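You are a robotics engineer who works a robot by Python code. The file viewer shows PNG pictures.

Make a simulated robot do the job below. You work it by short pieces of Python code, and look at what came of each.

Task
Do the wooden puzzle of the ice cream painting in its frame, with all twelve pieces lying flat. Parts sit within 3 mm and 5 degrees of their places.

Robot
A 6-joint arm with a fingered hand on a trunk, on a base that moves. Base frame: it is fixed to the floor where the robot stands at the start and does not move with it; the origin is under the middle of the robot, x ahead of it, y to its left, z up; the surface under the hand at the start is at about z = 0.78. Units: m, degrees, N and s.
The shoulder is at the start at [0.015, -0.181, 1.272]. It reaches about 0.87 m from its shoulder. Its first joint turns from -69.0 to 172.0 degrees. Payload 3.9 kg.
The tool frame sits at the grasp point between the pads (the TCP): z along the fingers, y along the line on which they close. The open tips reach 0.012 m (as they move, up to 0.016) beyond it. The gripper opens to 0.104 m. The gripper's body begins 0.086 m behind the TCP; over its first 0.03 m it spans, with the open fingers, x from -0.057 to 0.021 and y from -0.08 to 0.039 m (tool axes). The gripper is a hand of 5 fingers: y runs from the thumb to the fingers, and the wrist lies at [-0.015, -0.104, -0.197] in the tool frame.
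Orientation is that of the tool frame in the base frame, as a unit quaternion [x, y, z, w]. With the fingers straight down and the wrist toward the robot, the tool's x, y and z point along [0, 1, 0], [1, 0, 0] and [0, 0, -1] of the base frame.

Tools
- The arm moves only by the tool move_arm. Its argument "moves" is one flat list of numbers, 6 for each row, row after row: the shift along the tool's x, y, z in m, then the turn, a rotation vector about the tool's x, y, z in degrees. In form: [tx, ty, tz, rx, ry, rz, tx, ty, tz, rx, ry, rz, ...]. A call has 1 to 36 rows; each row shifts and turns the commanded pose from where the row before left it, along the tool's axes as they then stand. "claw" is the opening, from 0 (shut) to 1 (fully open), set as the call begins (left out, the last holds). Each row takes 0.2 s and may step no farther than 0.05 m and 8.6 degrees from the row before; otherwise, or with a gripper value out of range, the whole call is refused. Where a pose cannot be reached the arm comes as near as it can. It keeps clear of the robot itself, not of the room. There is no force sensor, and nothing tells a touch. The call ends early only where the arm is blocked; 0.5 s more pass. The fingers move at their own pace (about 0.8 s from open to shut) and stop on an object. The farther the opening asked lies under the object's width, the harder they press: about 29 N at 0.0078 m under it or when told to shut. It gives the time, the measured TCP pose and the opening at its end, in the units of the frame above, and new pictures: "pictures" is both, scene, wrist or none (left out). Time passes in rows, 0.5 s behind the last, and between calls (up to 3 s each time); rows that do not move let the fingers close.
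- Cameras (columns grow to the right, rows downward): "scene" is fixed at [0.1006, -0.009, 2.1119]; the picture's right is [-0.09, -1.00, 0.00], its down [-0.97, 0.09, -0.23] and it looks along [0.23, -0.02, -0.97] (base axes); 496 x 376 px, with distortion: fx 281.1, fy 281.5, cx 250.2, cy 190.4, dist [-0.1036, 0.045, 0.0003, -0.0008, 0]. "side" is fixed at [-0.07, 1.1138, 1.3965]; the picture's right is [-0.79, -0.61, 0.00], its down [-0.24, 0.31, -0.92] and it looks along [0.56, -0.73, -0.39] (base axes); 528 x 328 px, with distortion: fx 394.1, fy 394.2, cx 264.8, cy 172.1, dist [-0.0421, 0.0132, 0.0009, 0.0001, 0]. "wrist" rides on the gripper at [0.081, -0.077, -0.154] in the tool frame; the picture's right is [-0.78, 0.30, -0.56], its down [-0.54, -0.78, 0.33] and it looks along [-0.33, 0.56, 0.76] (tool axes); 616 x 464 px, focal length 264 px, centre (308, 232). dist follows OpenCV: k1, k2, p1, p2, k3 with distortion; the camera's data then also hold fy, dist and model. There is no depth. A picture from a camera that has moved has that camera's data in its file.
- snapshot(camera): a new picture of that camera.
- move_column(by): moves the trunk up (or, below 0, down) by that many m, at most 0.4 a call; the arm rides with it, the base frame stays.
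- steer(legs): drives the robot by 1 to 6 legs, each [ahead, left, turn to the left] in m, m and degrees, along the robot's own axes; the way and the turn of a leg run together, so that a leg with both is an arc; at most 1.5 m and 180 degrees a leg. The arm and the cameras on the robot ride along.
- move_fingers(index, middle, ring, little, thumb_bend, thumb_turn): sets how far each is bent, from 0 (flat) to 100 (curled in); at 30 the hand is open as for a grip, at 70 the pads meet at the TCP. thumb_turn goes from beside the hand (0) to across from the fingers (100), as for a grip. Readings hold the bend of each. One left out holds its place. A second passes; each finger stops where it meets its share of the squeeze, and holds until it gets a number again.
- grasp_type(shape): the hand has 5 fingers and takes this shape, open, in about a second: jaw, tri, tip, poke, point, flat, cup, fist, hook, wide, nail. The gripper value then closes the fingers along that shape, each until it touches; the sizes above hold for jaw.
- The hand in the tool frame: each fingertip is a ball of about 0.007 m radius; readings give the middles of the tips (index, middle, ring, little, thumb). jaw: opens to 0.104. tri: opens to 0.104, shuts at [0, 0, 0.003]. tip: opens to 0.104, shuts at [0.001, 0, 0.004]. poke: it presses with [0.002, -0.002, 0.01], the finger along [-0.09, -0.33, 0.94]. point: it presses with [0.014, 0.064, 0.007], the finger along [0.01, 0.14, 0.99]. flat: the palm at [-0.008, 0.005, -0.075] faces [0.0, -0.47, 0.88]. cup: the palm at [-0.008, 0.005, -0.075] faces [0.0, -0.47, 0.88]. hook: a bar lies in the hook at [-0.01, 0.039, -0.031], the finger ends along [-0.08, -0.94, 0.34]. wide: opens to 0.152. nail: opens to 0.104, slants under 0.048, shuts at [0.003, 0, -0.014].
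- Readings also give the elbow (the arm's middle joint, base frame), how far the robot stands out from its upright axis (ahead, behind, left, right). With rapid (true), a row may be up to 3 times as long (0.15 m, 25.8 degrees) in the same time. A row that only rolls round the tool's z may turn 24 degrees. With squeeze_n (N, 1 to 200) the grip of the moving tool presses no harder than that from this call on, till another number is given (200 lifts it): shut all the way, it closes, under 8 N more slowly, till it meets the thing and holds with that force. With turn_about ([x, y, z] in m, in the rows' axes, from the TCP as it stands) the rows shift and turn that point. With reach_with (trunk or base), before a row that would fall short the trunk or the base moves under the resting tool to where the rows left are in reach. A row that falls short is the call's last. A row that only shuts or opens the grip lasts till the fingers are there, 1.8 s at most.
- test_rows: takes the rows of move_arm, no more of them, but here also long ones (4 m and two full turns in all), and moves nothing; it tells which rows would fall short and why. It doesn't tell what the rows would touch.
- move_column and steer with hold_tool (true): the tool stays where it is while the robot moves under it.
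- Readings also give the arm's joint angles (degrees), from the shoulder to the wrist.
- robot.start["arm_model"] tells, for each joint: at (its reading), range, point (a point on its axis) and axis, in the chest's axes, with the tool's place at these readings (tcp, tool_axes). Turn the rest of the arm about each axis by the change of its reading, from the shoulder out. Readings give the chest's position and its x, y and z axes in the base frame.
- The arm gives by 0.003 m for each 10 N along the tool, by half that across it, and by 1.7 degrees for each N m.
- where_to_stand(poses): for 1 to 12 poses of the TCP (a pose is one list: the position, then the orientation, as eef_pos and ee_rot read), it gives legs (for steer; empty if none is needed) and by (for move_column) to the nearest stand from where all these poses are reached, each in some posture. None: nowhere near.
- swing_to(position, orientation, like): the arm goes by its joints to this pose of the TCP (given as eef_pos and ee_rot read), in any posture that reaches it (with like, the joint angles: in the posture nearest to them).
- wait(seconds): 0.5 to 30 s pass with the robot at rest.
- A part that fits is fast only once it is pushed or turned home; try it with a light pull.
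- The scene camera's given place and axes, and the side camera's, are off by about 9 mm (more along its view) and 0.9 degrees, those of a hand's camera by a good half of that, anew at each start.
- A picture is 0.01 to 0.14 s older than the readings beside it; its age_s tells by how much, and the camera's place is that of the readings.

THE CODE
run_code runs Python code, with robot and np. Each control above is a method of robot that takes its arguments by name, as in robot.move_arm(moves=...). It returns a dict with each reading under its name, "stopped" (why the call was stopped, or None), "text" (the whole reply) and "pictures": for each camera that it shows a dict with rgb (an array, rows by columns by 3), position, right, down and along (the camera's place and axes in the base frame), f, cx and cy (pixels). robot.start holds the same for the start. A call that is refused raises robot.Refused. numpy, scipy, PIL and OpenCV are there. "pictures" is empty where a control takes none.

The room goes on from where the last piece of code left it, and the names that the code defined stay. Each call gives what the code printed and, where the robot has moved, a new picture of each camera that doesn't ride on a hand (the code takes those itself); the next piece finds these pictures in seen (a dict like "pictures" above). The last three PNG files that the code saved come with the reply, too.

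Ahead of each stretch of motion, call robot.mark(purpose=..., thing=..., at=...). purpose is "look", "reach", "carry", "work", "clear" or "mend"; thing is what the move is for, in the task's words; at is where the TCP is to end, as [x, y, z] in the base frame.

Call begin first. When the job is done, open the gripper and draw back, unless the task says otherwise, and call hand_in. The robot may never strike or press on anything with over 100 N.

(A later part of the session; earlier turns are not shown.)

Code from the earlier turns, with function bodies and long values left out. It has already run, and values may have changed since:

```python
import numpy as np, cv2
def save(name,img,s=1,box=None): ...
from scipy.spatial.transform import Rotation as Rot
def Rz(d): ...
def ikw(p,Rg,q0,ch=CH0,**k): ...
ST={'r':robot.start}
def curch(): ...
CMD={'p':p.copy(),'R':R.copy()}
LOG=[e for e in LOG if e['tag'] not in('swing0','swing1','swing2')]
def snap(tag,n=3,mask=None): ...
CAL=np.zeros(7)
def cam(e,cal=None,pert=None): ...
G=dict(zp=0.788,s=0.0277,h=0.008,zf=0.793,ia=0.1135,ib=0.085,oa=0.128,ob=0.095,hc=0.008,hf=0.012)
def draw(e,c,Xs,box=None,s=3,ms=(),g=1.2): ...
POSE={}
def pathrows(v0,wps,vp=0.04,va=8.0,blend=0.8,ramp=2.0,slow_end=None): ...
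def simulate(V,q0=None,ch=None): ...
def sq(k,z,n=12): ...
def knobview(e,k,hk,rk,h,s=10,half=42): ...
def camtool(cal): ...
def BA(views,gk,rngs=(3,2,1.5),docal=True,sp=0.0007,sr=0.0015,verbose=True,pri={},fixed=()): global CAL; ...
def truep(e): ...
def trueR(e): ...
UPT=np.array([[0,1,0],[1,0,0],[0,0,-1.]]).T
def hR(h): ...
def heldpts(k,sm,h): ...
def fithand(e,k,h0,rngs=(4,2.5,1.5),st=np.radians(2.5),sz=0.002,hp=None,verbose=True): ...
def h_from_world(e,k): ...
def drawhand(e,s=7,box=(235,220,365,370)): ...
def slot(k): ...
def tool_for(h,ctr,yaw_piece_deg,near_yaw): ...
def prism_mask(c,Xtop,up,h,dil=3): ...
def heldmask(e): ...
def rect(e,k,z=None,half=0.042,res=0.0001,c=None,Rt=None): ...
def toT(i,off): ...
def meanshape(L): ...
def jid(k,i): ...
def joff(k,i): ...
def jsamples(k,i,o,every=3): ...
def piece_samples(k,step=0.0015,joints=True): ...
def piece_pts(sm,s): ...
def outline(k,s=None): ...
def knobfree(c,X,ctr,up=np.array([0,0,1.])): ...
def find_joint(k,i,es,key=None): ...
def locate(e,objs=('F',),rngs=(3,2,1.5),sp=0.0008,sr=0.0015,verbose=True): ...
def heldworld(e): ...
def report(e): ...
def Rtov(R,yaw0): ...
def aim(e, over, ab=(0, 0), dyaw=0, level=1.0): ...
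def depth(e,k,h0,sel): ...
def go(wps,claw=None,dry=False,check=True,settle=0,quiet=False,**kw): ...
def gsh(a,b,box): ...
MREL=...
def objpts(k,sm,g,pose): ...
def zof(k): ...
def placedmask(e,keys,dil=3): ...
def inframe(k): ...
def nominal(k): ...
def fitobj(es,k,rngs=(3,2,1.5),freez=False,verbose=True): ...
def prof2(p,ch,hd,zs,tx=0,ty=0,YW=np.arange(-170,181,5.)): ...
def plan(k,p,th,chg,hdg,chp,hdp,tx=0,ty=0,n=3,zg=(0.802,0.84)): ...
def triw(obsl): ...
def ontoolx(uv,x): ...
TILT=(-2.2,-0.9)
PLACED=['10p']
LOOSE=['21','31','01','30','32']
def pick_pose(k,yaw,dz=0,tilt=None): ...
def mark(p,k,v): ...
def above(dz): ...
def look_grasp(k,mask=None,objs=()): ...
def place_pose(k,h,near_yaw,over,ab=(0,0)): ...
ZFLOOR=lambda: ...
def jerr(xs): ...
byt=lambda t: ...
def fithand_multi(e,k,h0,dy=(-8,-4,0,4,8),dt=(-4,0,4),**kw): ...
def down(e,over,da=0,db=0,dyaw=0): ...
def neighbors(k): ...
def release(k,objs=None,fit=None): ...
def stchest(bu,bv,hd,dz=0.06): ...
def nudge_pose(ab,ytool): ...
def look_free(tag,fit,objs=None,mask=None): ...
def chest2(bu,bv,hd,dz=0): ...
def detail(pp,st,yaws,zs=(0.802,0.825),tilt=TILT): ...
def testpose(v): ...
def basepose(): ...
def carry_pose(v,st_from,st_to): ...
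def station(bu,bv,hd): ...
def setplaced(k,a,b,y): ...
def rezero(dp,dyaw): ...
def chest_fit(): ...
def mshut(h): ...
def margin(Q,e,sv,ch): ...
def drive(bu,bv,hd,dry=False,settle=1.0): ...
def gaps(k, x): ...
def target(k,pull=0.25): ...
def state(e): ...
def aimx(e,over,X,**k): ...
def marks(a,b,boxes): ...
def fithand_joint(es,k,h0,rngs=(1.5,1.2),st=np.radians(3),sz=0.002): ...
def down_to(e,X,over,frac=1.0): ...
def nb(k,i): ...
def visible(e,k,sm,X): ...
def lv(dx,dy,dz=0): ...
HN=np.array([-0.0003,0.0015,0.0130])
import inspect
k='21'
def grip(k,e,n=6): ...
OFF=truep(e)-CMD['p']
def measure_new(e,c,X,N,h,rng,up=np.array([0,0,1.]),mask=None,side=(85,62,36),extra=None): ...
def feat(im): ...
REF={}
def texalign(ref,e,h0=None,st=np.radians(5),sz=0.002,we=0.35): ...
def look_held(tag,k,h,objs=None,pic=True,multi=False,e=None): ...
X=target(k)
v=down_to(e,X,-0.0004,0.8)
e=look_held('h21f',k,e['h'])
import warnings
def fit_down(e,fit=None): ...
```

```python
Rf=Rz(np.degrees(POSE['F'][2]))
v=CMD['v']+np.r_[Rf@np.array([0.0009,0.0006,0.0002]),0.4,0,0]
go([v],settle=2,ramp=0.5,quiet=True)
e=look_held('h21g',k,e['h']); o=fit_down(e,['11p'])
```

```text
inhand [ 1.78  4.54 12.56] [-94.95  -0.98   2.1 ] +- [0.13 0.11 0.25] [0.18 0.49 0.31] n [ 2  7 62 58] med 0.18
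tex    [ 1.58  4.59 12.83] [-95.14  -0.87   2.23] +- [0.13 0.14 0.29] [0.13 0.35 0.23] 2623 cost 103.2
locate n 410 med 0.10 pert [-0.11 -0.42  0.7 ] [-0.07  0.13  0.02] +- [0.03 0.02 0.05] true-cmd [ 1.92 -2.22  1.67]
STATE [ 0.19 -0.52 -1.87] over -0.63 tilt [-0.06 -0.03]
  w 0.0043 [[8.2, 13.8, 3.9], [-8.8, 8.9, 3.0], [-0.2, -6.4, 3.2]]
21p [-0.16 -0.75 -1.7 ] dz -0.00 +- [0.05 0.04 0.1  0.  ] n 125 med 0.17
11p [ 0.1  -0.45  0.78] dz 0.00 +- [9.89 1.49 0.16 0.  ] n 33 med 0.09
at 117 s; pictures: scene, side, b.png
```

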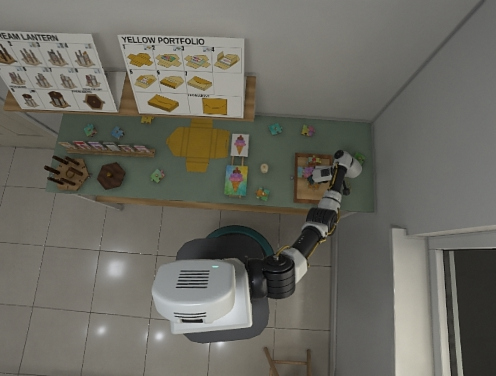

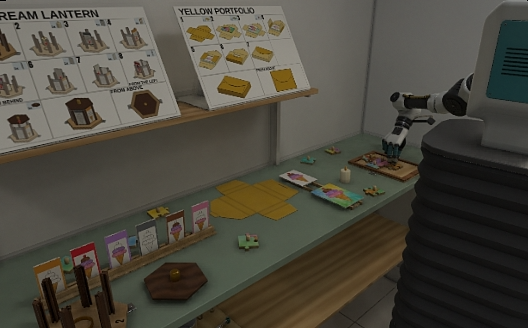

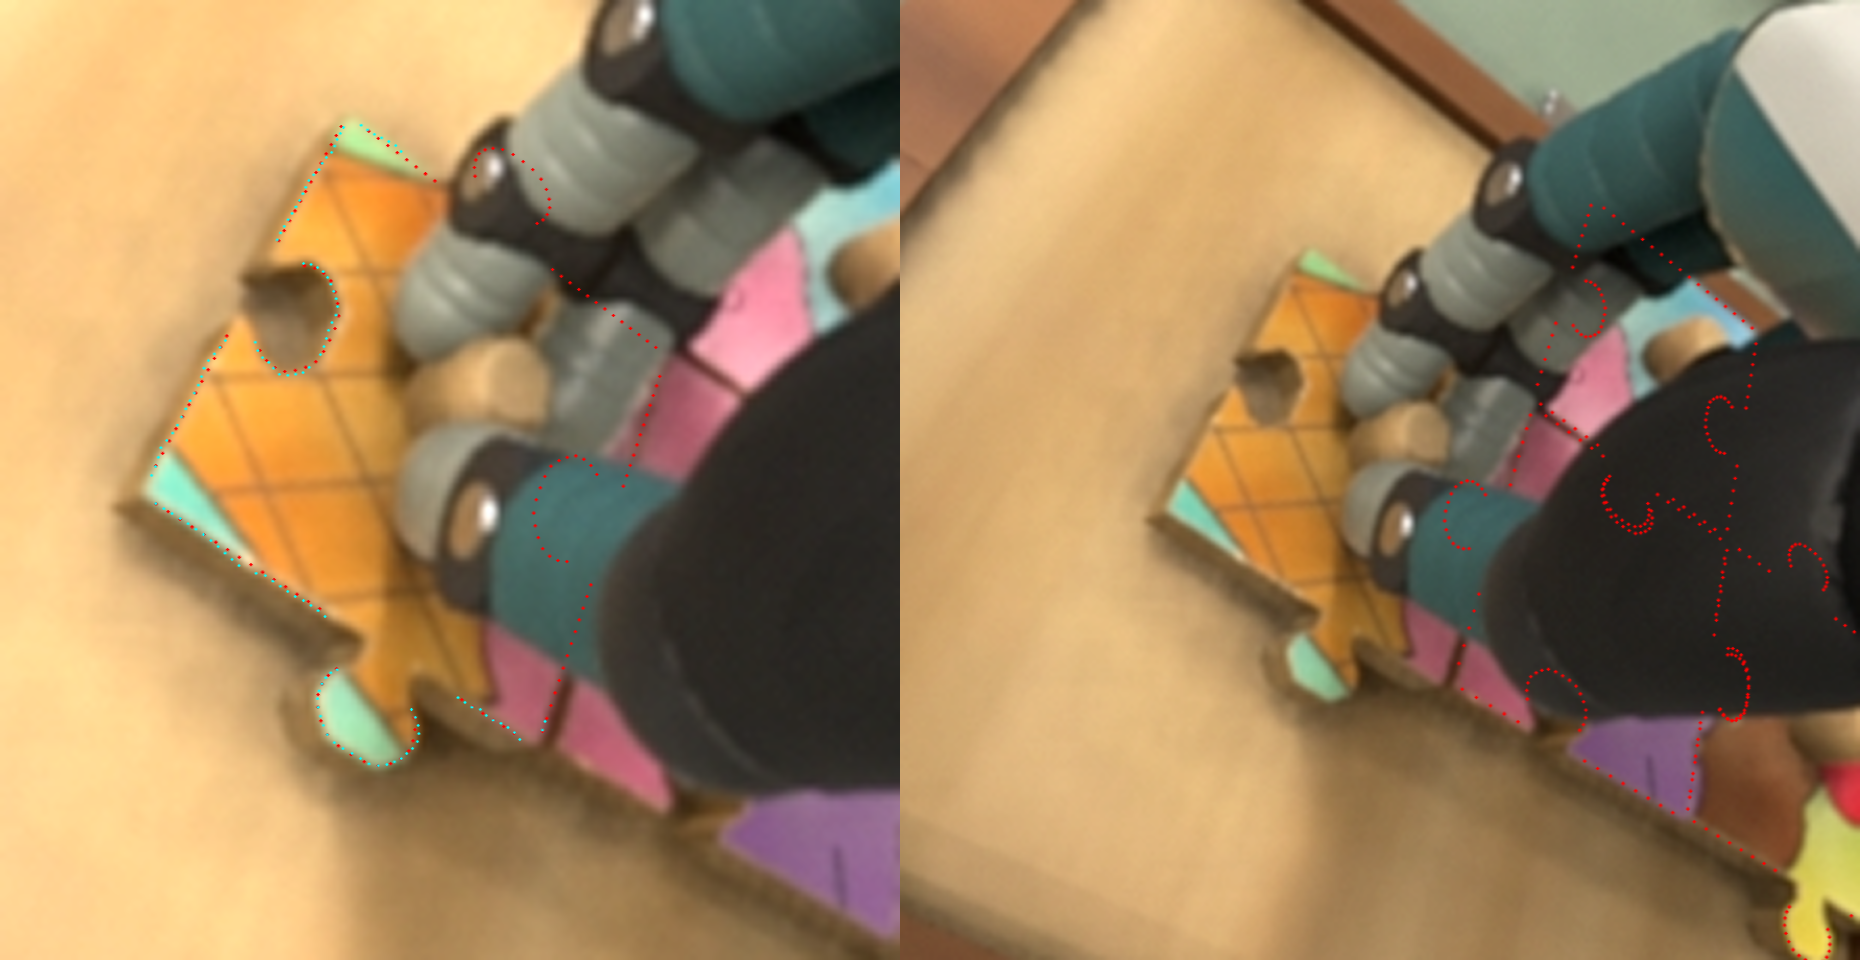

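```python
v=down(e,-0.0002,0.0,0.0003,1.9)
go([v],settle=2,ramp=0.5,quiet=True)
e=look_held('h21h',k,e['h']); o=fit_down(e,['11p'])
```

```text
inhand [ 1.66  4.49 12.69] [-96.05  -1.64   2.02] +- [0.12 0.12 0.28] [0.19 0.6  0.32] n [ 0  7 60 58] med 0.17
tex    [ 1.44  4.61 13.13] [-96.04  -1.08   2.02] +- [0.13 0.15 0.31] [0.14 0.37 0.24] 2625 cost 98.5
locate n 398 med 0.10 pert [0.65 0.1  0.32] [-0.12  0.13  0.06] +- [0.03 0.02 0.05] true-cmd [ 3.03 -1.83  1.61]
STATE [ 1.21  0.34 -1.06] over -0.55 tilt [-0.18 -0.17]
  w 0.0043 [[8.2, 13.8, 3.9], [-8.8, 8.9, 3.0], [0.0, -6.6, 1.9]]
21p [ 0.86  0.05 -0.97] dz -0.00 +- [0.05 0.04 0.11 0.  ] n 127 med 0.17
11p [ 0.1  -0.05 -0.33] dz 0.00 +- [9.86 1.68 0.14 0.  ] n 36 med 0.06
at 118 s; pictures: scene, side, b.png
```

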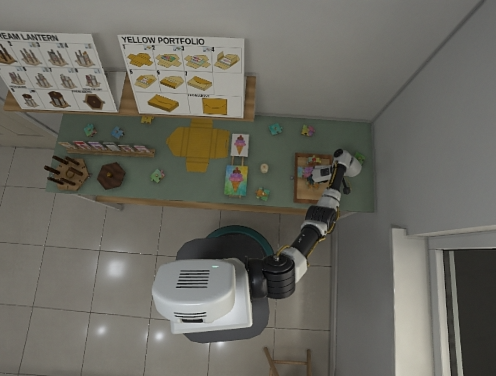

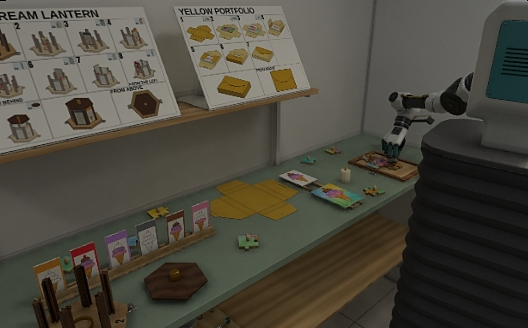

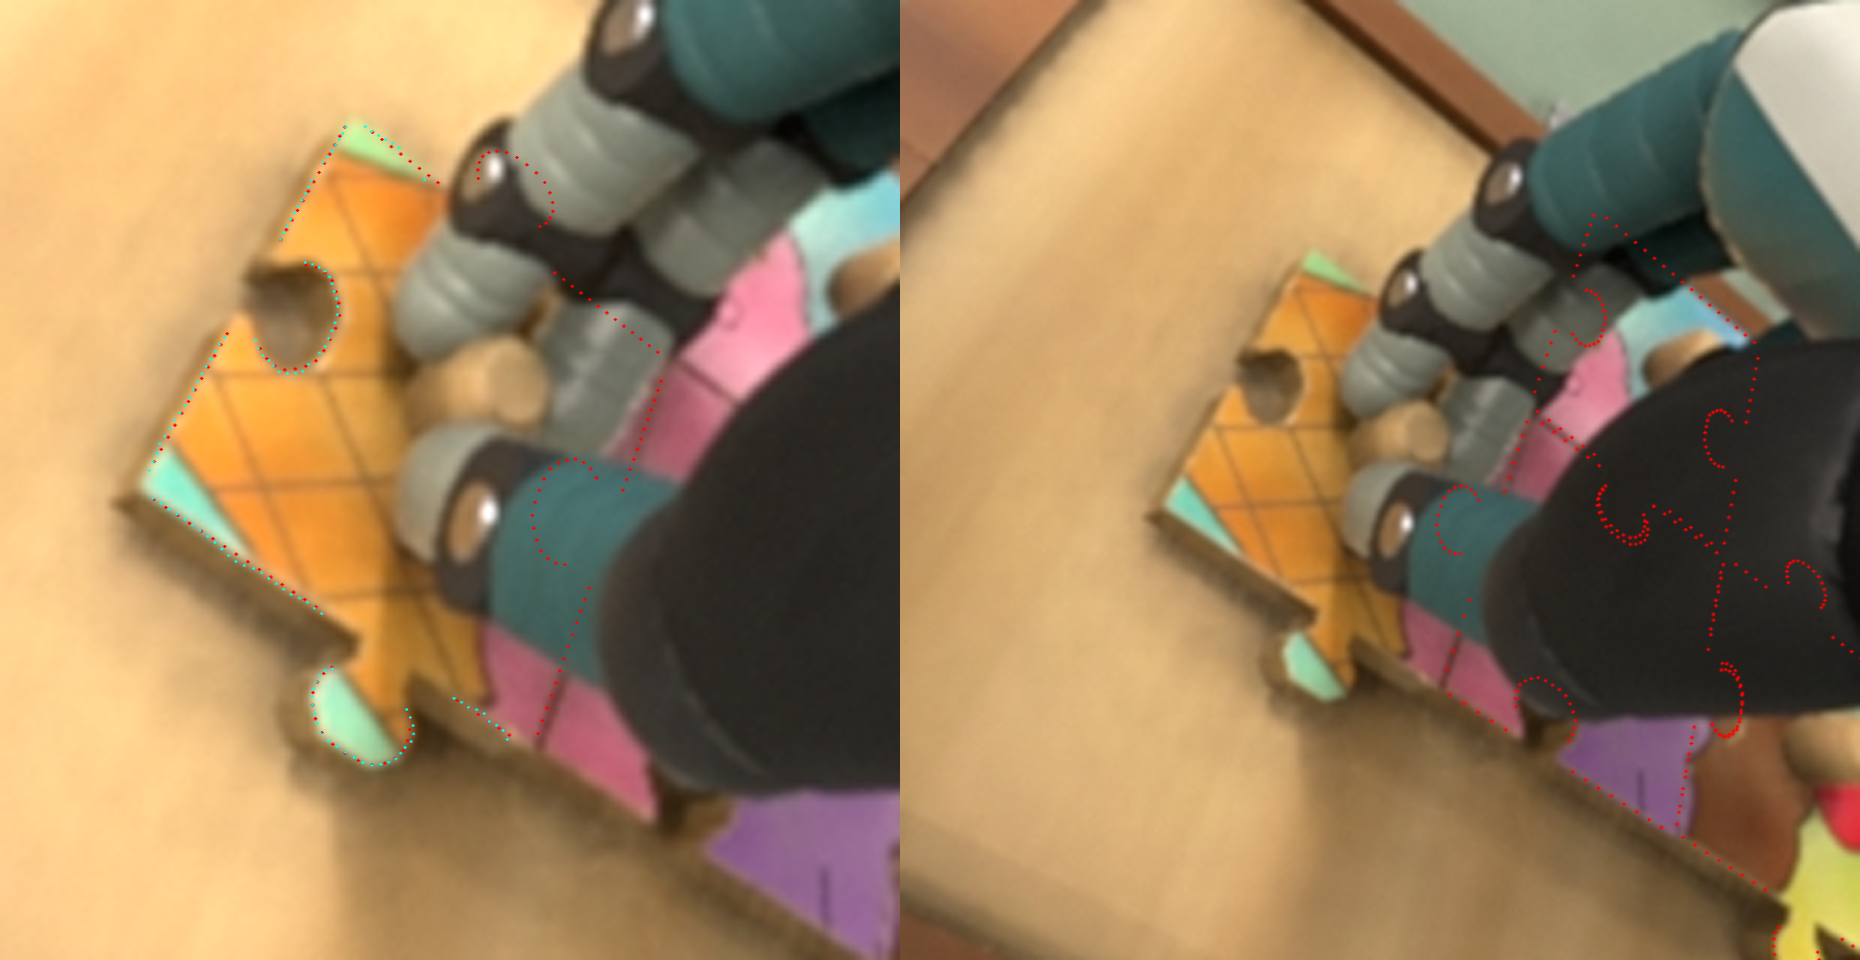

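```python
v=CMD['v']+np.r_[Rf@np.array([-0.0004,-0.0001,0.0002]),1.1,0,0]
go([v],settle=3,ramp=0.5,quiet=True)
e=look_held('h21i',k,e['h']); o=fit_down(e,['11p'])
```

```text
inhand [ 1.55  4.22 13.  ] [-95.24  -0.48   2.23] +- [0.13 0.12 0.27] [0.18 0.55 0.31] n [ 3  7 62 59] med 0.17
tex    [ 1.38  4.3  13.16] [-95.32  -0.55   2.21] +- [0.13 0.15 0.31] [0.14 0.38 0.24] 2628 cost 99.8
locate n 397 med 0.10 pert [ 1.02 -0.55 -0.03] [-0.12  0.15  0.11] +- [0.03 0.02 0.05] true-cmd [ 1.66 -1.53  1.7 ]
STATE [-0.69 -0.18  1.01] over -0.33 tilt [0.38 0.33]
  w 0.0042 [[9.1, 12.0, 4.2], [-8.8, 8.2, 3.5], [0.0, -6.6, 1.9]]
21p [-0.8  -0.23  1.11] dz -0.00 +- [0.04 0.04 0.1  0.  ] n 128 med 0.18
11p [ 0.1  -0.13  0.08] dz 0.00 +- [9.87 1.61 0.15 0.  ] n 37 med 0.07
at 119 s; pictures: scene, side, b.png
```

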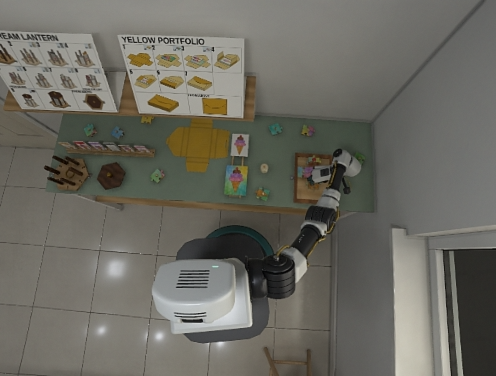

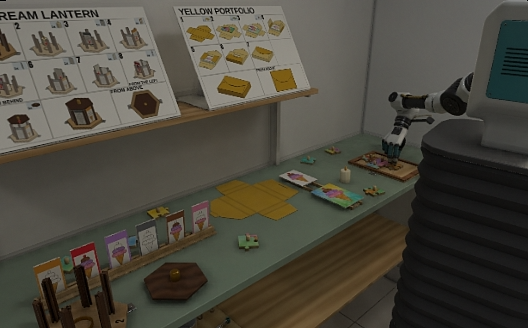

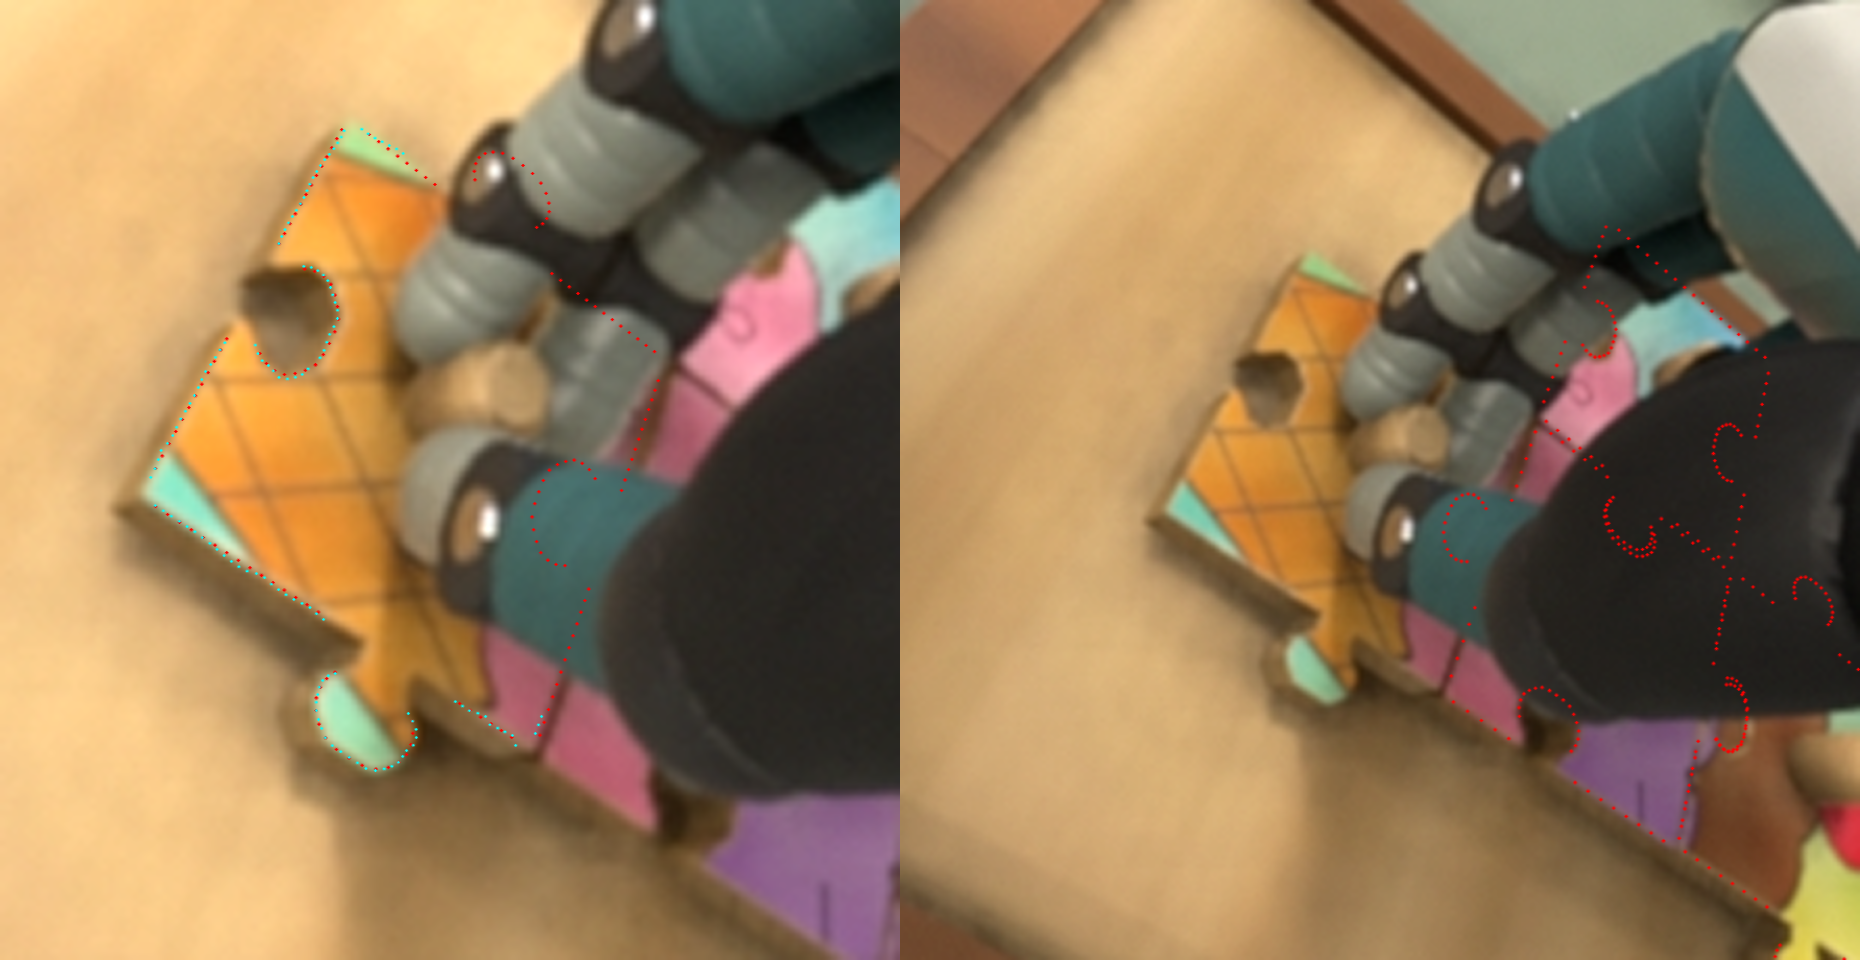

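```python
for x in LOG[-12:]:
    if 'h' not in x: continue
    q,er=ikw(x['cmd']['p'],x['cmd']['R'],x['q'],curch(),lim=False)
    print(x['tag'],x['q'].round(2),'pe-cmd',((x['pe']-x['cmd']['p'])*1e3).round(1),'true-cmd',((truep(x)-x['cmd']['p'])*1e3).round(2),'rot',np.degrees(Rot.from_matrix(trueR(x)@x['cmd']['R'].T).as_rotvec()).round(2))
print(ST['r']['text'])
```

```text
g21 [-19.6  17.    0.  111.8  17.9 -52.1  -5.2] pe-cmd [ 2.6 -3.4  3.5] true-cmd [ 1.53 -2.72  1.9 ] rot [-0.29 -0.07  0.22]
c21 [-19.8  16.5   0.  112.   17.6 -52.1  -5.4] pe-cmd [ 0.6 -2.2  1.7] true-cmd [ 1.09 -2.27  3.43] rot [-0.32 -0.19  0.23]
h21a [  27.5   39.7    0.    50.8   70.8 -101.6 -114.2] pe-cmd [ 1.5 -2.5  2. ] true-cmd [ 1.79 -1.72  1.42] rot [-0.01 -0.34  0.11]
h21b [  28.4   38.9    0.    45.9   70.5  -97.6 -113.3] pe-cmd [ 1.2 -2.6  3. ] true-cmd [ 2.76 -2.12  1.53] rot [-0.25 -0.14  0.41]
h21c [  28.4   38.9    0.    45.9   70.5  -97.6 -113.3] pe-cmd [ 1.2 -2.6  3. ] true-cmd [ 2.74 -2.12  1.52] rot [-0.24 -0.15  0.4 ]
h21d [  28.4   38.9    0.    45.9   70.5  -97.6 -113.3] pe-cmd [ 1.2 -2.6  3. ] true-cmd [ 2.75 -2.12  1.53] rot [-0.25 -0.15  0.4 ]
h21e [  26.9   39.     0.    47.4   71.2  -95.9 -109.5] pe-cmd [ 1.4 -2.   2.6] true-cmd [ 2.26 -1.68  2.25] rot [ 0.04 -0.29  0.4 ]
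h21f [  28.6   38.3    0.    43.8   69.7  -95.3 -111.7] pe-cmd [ 0.4 -1.9  2.6] true-cmd [ 1.69 -2.    1.94] rot [ 0.02 -0.27 -0.05]
h21g [  30.    37.8    0.    41.9   68.5  -95.7 -112.9] pe-cmd [ 2.5 -2.4  2.6] true-cmd [ 1.92 -2.22  1.67] rot [ 0.08 -0.17  0.08]
h21h [  31.5   37.2    0.    40.1   66.8  -96.6 -114.9] pe-cmd [ 2.3 -2.5  1.1] true-cmd [ 3.03 -1.83  1.61] rot [ 0.01 -0.09 -0.1 ]
h21i [  31.4   37.1    0.    40.5   66.2  -97.3 -115.6] pe-cmd [ 1.5 -2.2  1.2] true-cmd [ 1.66 -1.53  1.7 ] rot [-0.24  0.01  0.14]
time: 119.2
eef_pos: [0.3981, -0.3585, 0.8072]
ee_rot: [0.027, 0.999, 0.017, -0.007]
gripper_width: 0.0042
shape: tri
bend: [66.0, 69.0, 100.0, 100.0, 71.0, 100.0]
fingertips: [[0.0091, 0.012, 0.0042], [-0.0088, 0.0082, 0.0035], [-0.0248, -0.0033, -0.0663], [-0.0366, -0.0045, -0.0713], [0.0, -0.0066, 0.0019]]
joint angles: [31.4, 37.1, 0.0, 40.5, 66.2, -97.3, -115.6]
elbow: [0.1883, -0.2752, 1.1179]
joints allow a turn about the tool's z of: [260.0, 0.0]
trunk travel left (down, up): [-0.432, 0.026]
robot x, y, heading: [0.0167, 0.1065, -0.3]
stands out: [0.471, 0.3, 0.284, 0.634]
chest position: [-0.0145, 0.1024, 1.3288]
chest axes: [[1.0, -0.0036, -0.0032], [0.0036, 1.0, 0.0039], [0.0032, -0.0039, 1.0]]
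at 119 s; pictures: none, as the robot has not moved
```

```python
def release(k,objs=None,fit=None,s0=None):
    last=LOG[-1]; s0=state(last)[0] if s0 is None else s0
    mark('clear',k,CMD['v']); ST['r']=robot.move_arm(moves=[0]*6,claw=0.22)
    if k+'p' not in PLACED: PLACED.append(k+'p')
    setplaced(k+'p',*s0); e=snap('o'+k,mask=MREL); e['placed']=list(PLACED); e['pert'][:3]=truep(last)-e['p']; e['pert'][3:]=last['pert'][3:]
    locate(e,['F']+LOOSE if objs is None else objs)
    fitobj([e],k+'p',rngs=(2.5,1.5,1.2))
    keep={q:POSE[q].copy() for q in PLACED}
    for q in (neighbors(k) if fit is None else fit):
        try: fitobj([e],q,rngs=(2,1.5,1.2))
        except Exception as ex: print(q,'not seen')
    POSE.update(keep)
    save('b.png',draw(e,cam(e),[objpts(q,piece_samples(q[:2],0.003),G,POSE[q])[0] for q in PLACED],(120,130,460,464),3,g=1.3)); return e
eo=release(k,fit=['11p','01p'])
ch=curch()
print(plan('31',POSE['31'],np.degrees(POSE['31'][2]),ch,-0.3,ch,-0.3,*TILT,n=6))
```

```text
locate n 401 med 0.11 pert [ 1.01 -0.57 -0.14] [-0.1   0.14  0.11] +- [0.03 0.02 0.05] true-cmd [ 1.68 -1.48  1.69]
21p [-1.29 -0.9   0.41] dz -0.00 +- [0.05 0.05 0.13 0.  ] n 111 med 0.19
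11p [ 0.07  1.14 -3.34] dz -0.00 +- [9.78 4.09 8.65 0.  ] n 3 med 0.01
01p [-0.15  0.34  0.58] dz 0.00 +- [0.09 0.08 0.18 0.  ] n 90 med 0.21
[(1.69, 40, -34, 1.69, 2.51, [-13.0, 11.0, 0.0, 111.0, 34.0, -66.0, -40.0], [-23.0, 33.0, 0.0, 101.0, -2.0, -51.0, 56.0]), (1.65, 45, -29, 1.65, 2.38, [-11.0, 13.0, 0.0, 110.0, 38.0, -68.0, -44.0], [-24.0, 35.0, 0.0, 102.0, 1.0, -47.0, 52.0]), (1.62, 50, -24, 1.62, 2.23, [-10.0, 14.0, 0.0, 109.0, 42.0, -71.0, -49.0], [-25.0, 37.0, 0.0, 102.0, 5.0, -44.0, 48.0]), (1.6, 55, -19, 1.6, 2.08, [-9.0, 15.0, 0.0, 108.0, 45.0, -73.0, -53.0], [-26.0, 39.0, 0.0, 102.0, 9.0, -41.0, 43.0]), (1.58, 60, -14, 1.58, 1.92, [-7.0, 16.0, 0.0, 107.0, 48.0, -76.0, -58.0], [-27.0, 41.0, 0.0, 102.0, 13.0, -38.0, 37.0]), (1.57, 65, -9, 1.57, 1.76, [-6.0, 16.0, 0.0, 105.0, 50.0, -79.0, -62.0], [-28.0, 43.0, 0.0, 101.0, 19.0, -35.0, 31.0])]
at 121 s; pictures: scene, side, b.png
```

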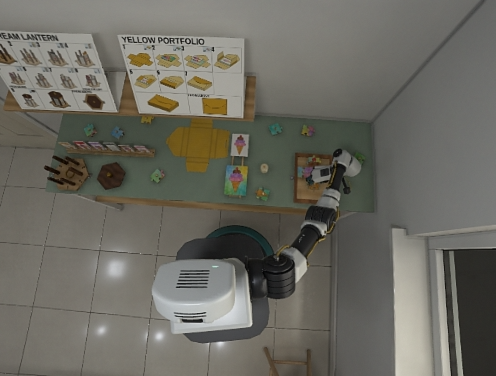

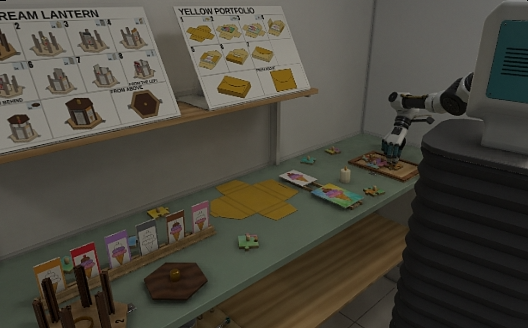

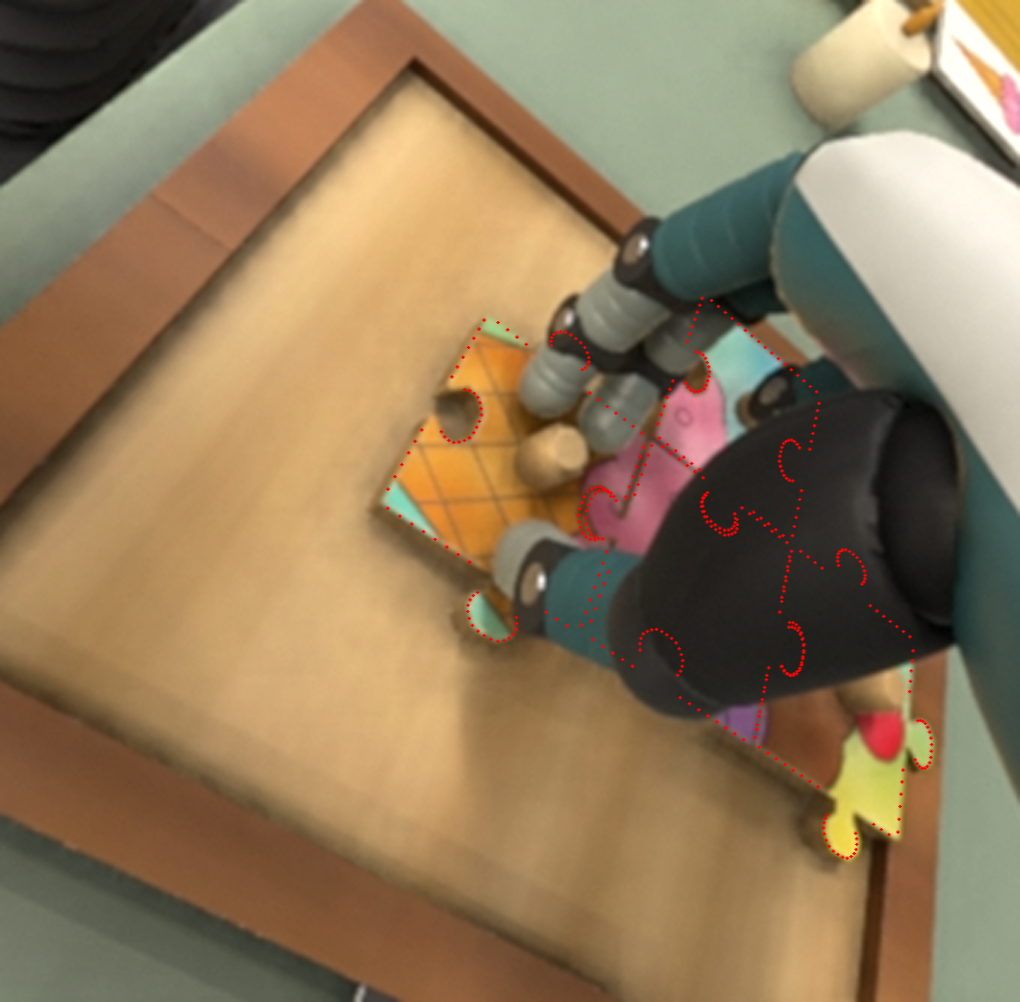

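```python
k='31'
vg=pick_pose(k,40); vh=vg+[0,0,0.028,0,0,0]
w1=above(0.04)
V=go([w1,vh+[0,0,0.015,0,0,0],vh],dry=True,settle=3)
Q,er,jm,cl=simulate(pathrows(CMD['v'],[w1,vh,vg])); print(Q[-1].round(0),er,jm,cl, OFF)
```

```text
rows 13 ikerr 0.0000 jm 16.1 {'candle': (0.056, 7), 'easel': (0.048, 9), 'self': (0.023, 9)} qend [-13.  12.   0. 116.  34. -70. -37.] maxdq 17.0
every row is in reach
fingertips at the last pose, as now bent (base frame): [[0.377, -0.08, 0.826], [0.388, -0.095, 0.826], [0.376, -0.124, 0.887], [0.382, -0.133, 0.892], [0.354, -0.112, 0.826]]
[-13.  11.   0. 111.  34. -66. -40.] 3.944247381041958e-06 15.930905721981432 {'candle': (0.053, 7), 'easel': (0.041, 10), 'self': (0.016, 10)} [ 0.00177354 -0.00175606  0.00140504]
at 121 s; pictures: scene, side
```

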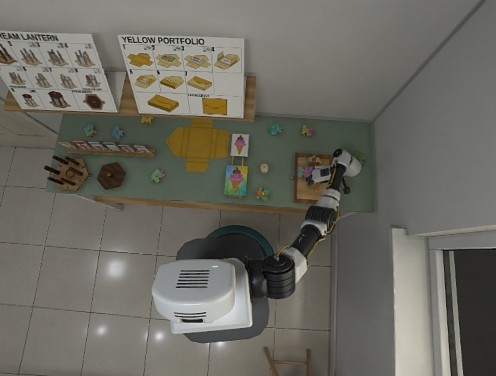

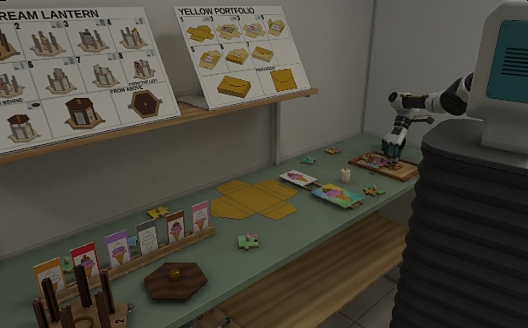

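```python
mark('reach',k,vg)
go([w1,vh+[0,0,0.015,0,0,0],vh],settle=2,quiet=True)
def hover_look(k,objs=None,pic=True):
    e=snap('a'+k,mask=MREL); e['placed']=list(PLACED)
    R=e['R']; h0=np.r_[R.T@(np.r_[POSE[k][:2],G['zp']]-e['p']),0,0,0]
    w=Rot.from_matrix(UPT.T@R.T@Rz(np.degrees(POSE[k][2]))); zz=w.as_matrix()[:,2]; h0[4:]=[-zz[1],zz[0]]
    Rr=Rot.from_rotvec([h0[4],h0[5],0]).as_matrix().T@w.as_matrix(); h0[3]=np.arctan2(Rr[1,0],Rr[0,0])
    h=fithand(e,k,h0,rngs=(5,3,2,1.5),st=np.radians(0.5),sz=0.002)
    print('moved from expected',((h[:3]-h0[:3])*1e3).round(1),np.degrees(h[3]-h0[3]).round(1))
    if pic: save('b.png',drawhand(e,4,(180,170,420,410)))
    return e
def grasp_from(e,hn=None):
    hn=HN if hn is None else hn
    return e['cmd']['v']+np.r_[e['R']@(e['h'][:3]-hn),0,0,0]
ea=hover_look(k)
HN=np.array([0.0003,0.0025,0.0128])
print(grasp_from(ea)-vg)
```

```text
inhand [ 1.13  0.98 41.31] [24.36  0.86  2.2 ] +- [0.12 0.12 0.32] [0.12 0.21 0.28] n [49 63 31 34] med 0.12
moved from expected [1.2 1.  0.2] 0.0
[-0.00049013 -0.00002943 -0.00056308  0.          0.          0.        ]
at 124 s; pictures: scene, side, b.png
```

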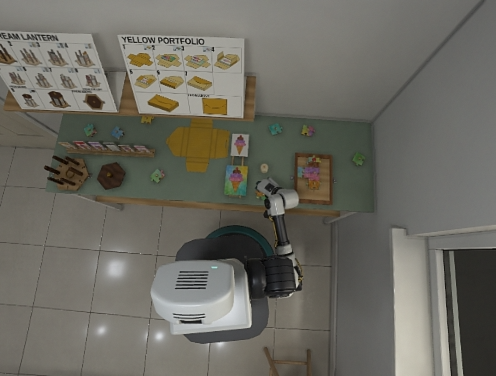

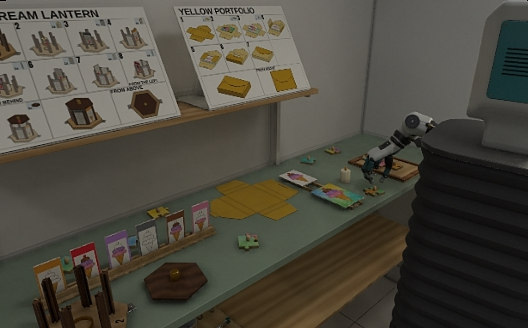

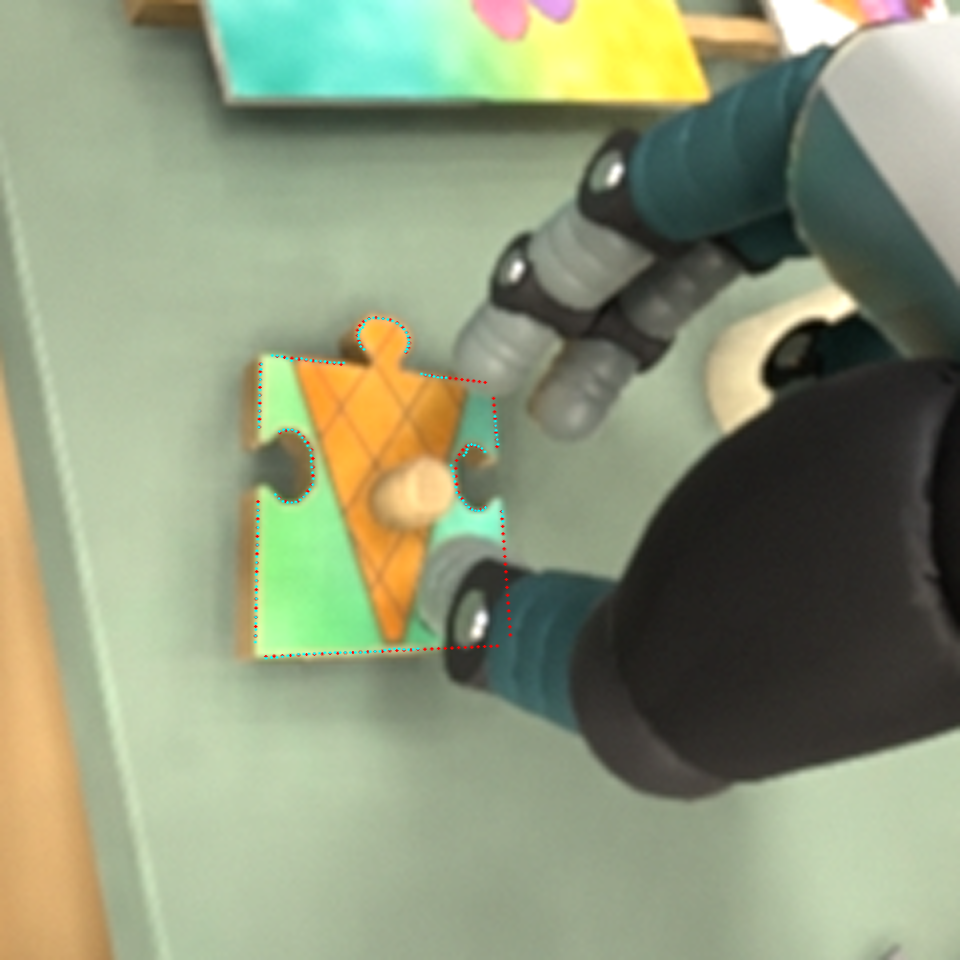

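```python
def look_down(k,ea):
    e=snap('g'+k,mask=MREL); e['placed']=list(PLACED); h0=ea['h'].copy(); h0[:3]=HN
    h=fithand(e,k,h0,rngs=(4,3,2,1.5),st=np.radians(0.5),sz=0.001); print('  knob off aim',((h[:3]-HN)*1e3).round(1)); return e
def grip(k,e,n=5,rows=6):
    r=robot.move_arm(moves=[0]*6*rows,claw=0.0,squeeze_n=n); ST['r']=r; print('width',r['gripper_width'],np.array(r['fingertips'])[[0,1,4]].tolist())
    h0=e['h'].copy(); h0[:2]=HN[:2]; c=snap('c'+k,mask=mshut(h0))
    fithand_multi(c,k,h0,dy=(-6,0,6),dt=(0,)); REF[k]=c
    save('b.png',drawhand(c,6,(225,215,375,375))); return c
v=grasp_from(ea)
go([v],settle=2,vp=0.015,quiet=True)
eg=look_down(k,ea)
if np.abs(eg['h'][:3]-HN).max()<0.0016: c=grip(k,eg,5)
```

```text
t 125.1 stop None p [0.3684, -0.0989, 0.8032] uv [ 0.3797 -0.0361  0.8032] yaw 40.3 z [ 0.04   0.01  -0.999] w 0.0228 q [-12.9, 11.3, 0.0, 111.6, 34.3, -66.4, -40.0] trunk [-0.432, 0.026] base [0.0167, 0.1065, -0.3]
  meas-cmd mm [ 1.7 -1.1  3.7] deg [-0.16 -0.03  0.3 ]
inhand [-0.85  2.96 13.6 ] [24.08  0.77  2.03] +- [0.14 0.16 0.3 ] [0.15 0.17 0.29] n [33 63 11 25] med 0.13
  knob off aim [-1.1  0.5  0.8]
width 0.0045 [[0.0089, 0.0089, 0.0036], [-0.0096, 0.014, 0.0041], [0.0003, -0.0073, 0.0028]]
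inhand [-1.84  4.97 12.39] [22.82 -0.29  2.09] +- [0.18 0.23 0.49] [0.24 0.53 0.47] n [29 61 17  2] med 0.15
at 127 s; pictures: scene, side, b.png
```

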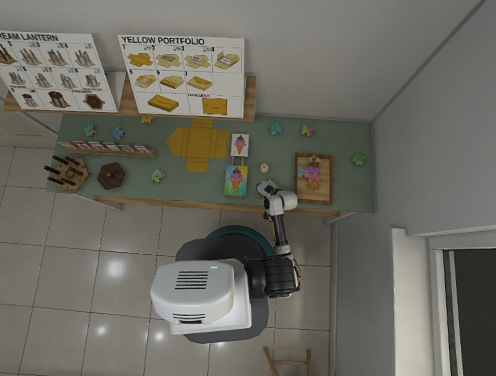

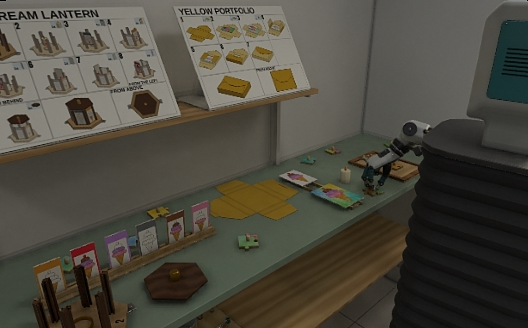

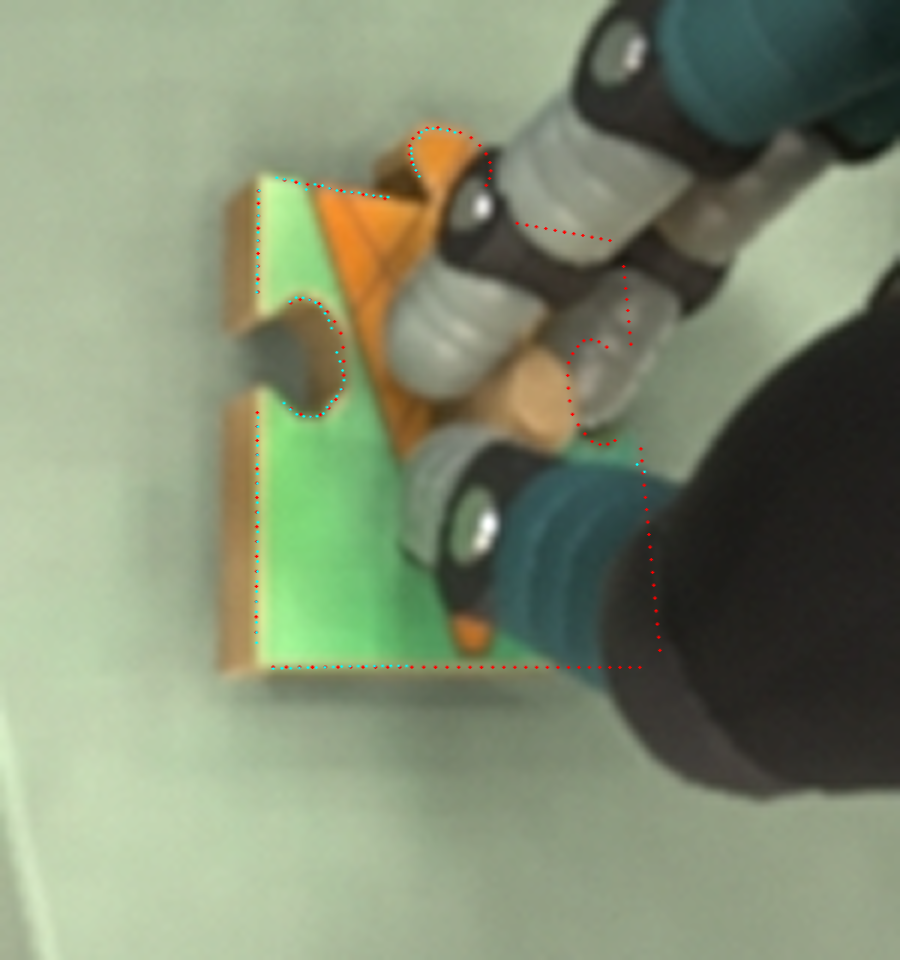

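```python
LOOSE.remove(k)
vp=place_pose(k,c['h'],-33,0.029); vq=place_pose(k,c['h'],-33,0.0); print(vp)
w1=above(0.04)
Q,er,jm,cl=simulate(pathrows(CMD['v'],[w1,vp+[0,0,0.008,0,0,0],vp,vq])); print(Q[-1].round(0),er,jm,cl)
assert min(v[0] for kk,v in cl.items() if kk!='self')>0.02
mark('carry',k,vq)
go([w1,vp+[0,0,0.008,0,0,0],vp],settle=3,quiet=True)
e=look_held('h31a',k,c['h']); OFF=truep(e)-CMD['p']
```

```text
[  0.33886997  -0.33807508   0.83481302 -32.20458326  -2.08939093   0.29028007]
[-25.  35.   0. 102.   0. -47.  55.] 1.601966858108035e-05 24.98218428316207 {'candle': (0.059, 0), 'easel': (0.043, 0), 'self': (0.024, 0)}
inhand [-1.79  4.89 13.12] [23.43  1.81  2.24] +- [0.17 0.2  0.63] [0.3  1.08 0.52] n [26 59 26  0] med 0.1
tex    [-1.66  4.85 13.38] [23.3   2.44  2.56] +- [0.22 0.28 0.6 ] [0.36 0.84 0.63] 1777 cost 65.0
locate n 359 med 0.11 pert [ 2.2  -0.9   0.75] [-0.02  0.02 -0.01] +- [0.06 0.04 0.17] true-cmd [ 2.08 -1.55  2.36]
STATE [0.46 0.79 0.99] over 28.99 tilt [-0.83 -2.49]
  w 0.0046 [[8.9, 8.9, 3.6], [-9.6, 14.0, 4.1], [0.3, -7.3, 2.8]]
at 130 s; pictures: scene, side, b.png
```

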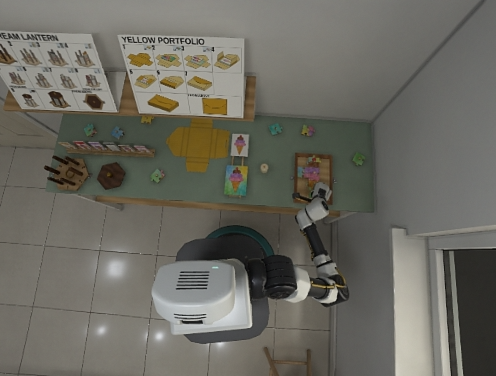

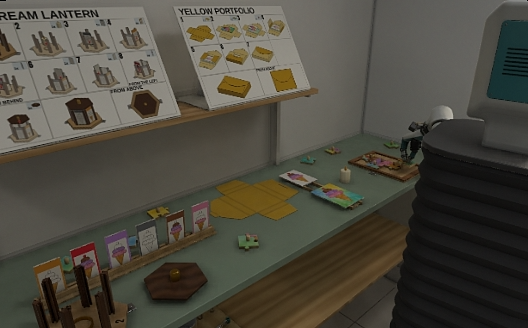

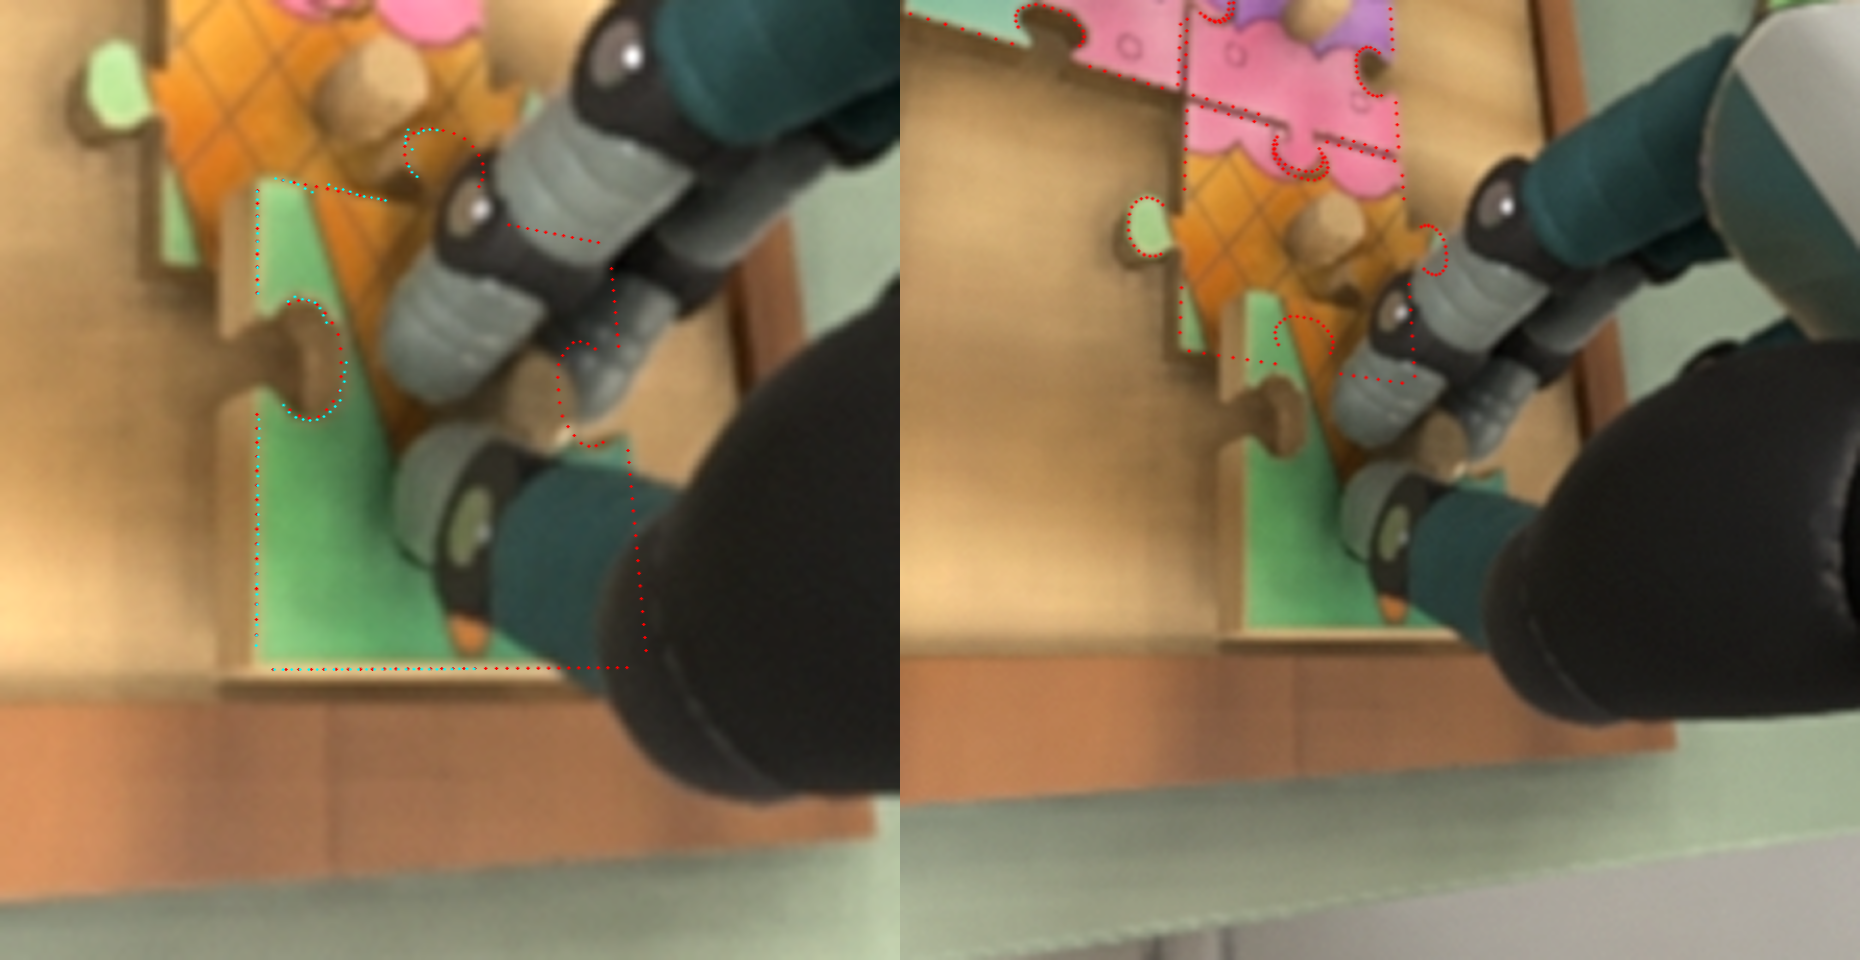

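```python
keep={q:POSE[q].copy() for q in PLACED}
for q in PLACED:
    print(q,'was',inframe(q).round(2))
    try: fitobj([e],q,rngs=(2,1.5,1.2))
    except Exception as ex: print(ex)
def mk(x):
    im=draw(x,camtool(CAL),[heldpts(x['hk'],piece_samples(x['hk']),x['h'])[0]],(295,250,355,340),10,[x['hm']],1.8); return im
save('b.png',np.hstack([mk(c),mk(e),draw(e,cam(e),[objpts(q,piece_samples(q[:2],0.003),G,POSE[q])[0] for q in PLACED],(140,60,360,285),4,g=1.2)]))
```

```text
10p was [-0.4   0.64 -0.19]
10p [0.   0.17 0.27] dz 0.00 +- [0.04 0.03 0.09 0.  ] n 157 med 0.06
01p was [-0.5  0.7 -0.1]
01p [0.23 0.61 0.09] dz 0.00 +- [0.07 0.06 0.12 0.  ] n 160 med 0.17
11p was [0.08 0.05 0.3 ]
11p [-0.2  -0.36  0.34] dz -0.00 +- [0.14 0.06 0.22 0.  ] n 63 med 0.06
21p was [-1.29 -0.9   0.41]
21p [-1.17 -0.77  0.51] dz -0.00 +- [0.1  0.05 0.15 0.  ] n 77 med 0.12
at 130 s; pictures: none, as the robot has not moved
```

```python
A_=np.hstack([mk(c),mk(e),draw(e,cam(e),[objpts(q,piece_samples(q[:2],0.003),G,POSE[q])[0] for q in PLACED],(140,60,360,285),4,g=1.2)]); print(A_.shape)
save('c.png',A_[:,:1200]); save('d.png',A_[:,1200:])
```

```text
(900, 2080, 3)
at 130 s; pictures: c.png, d.png
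```

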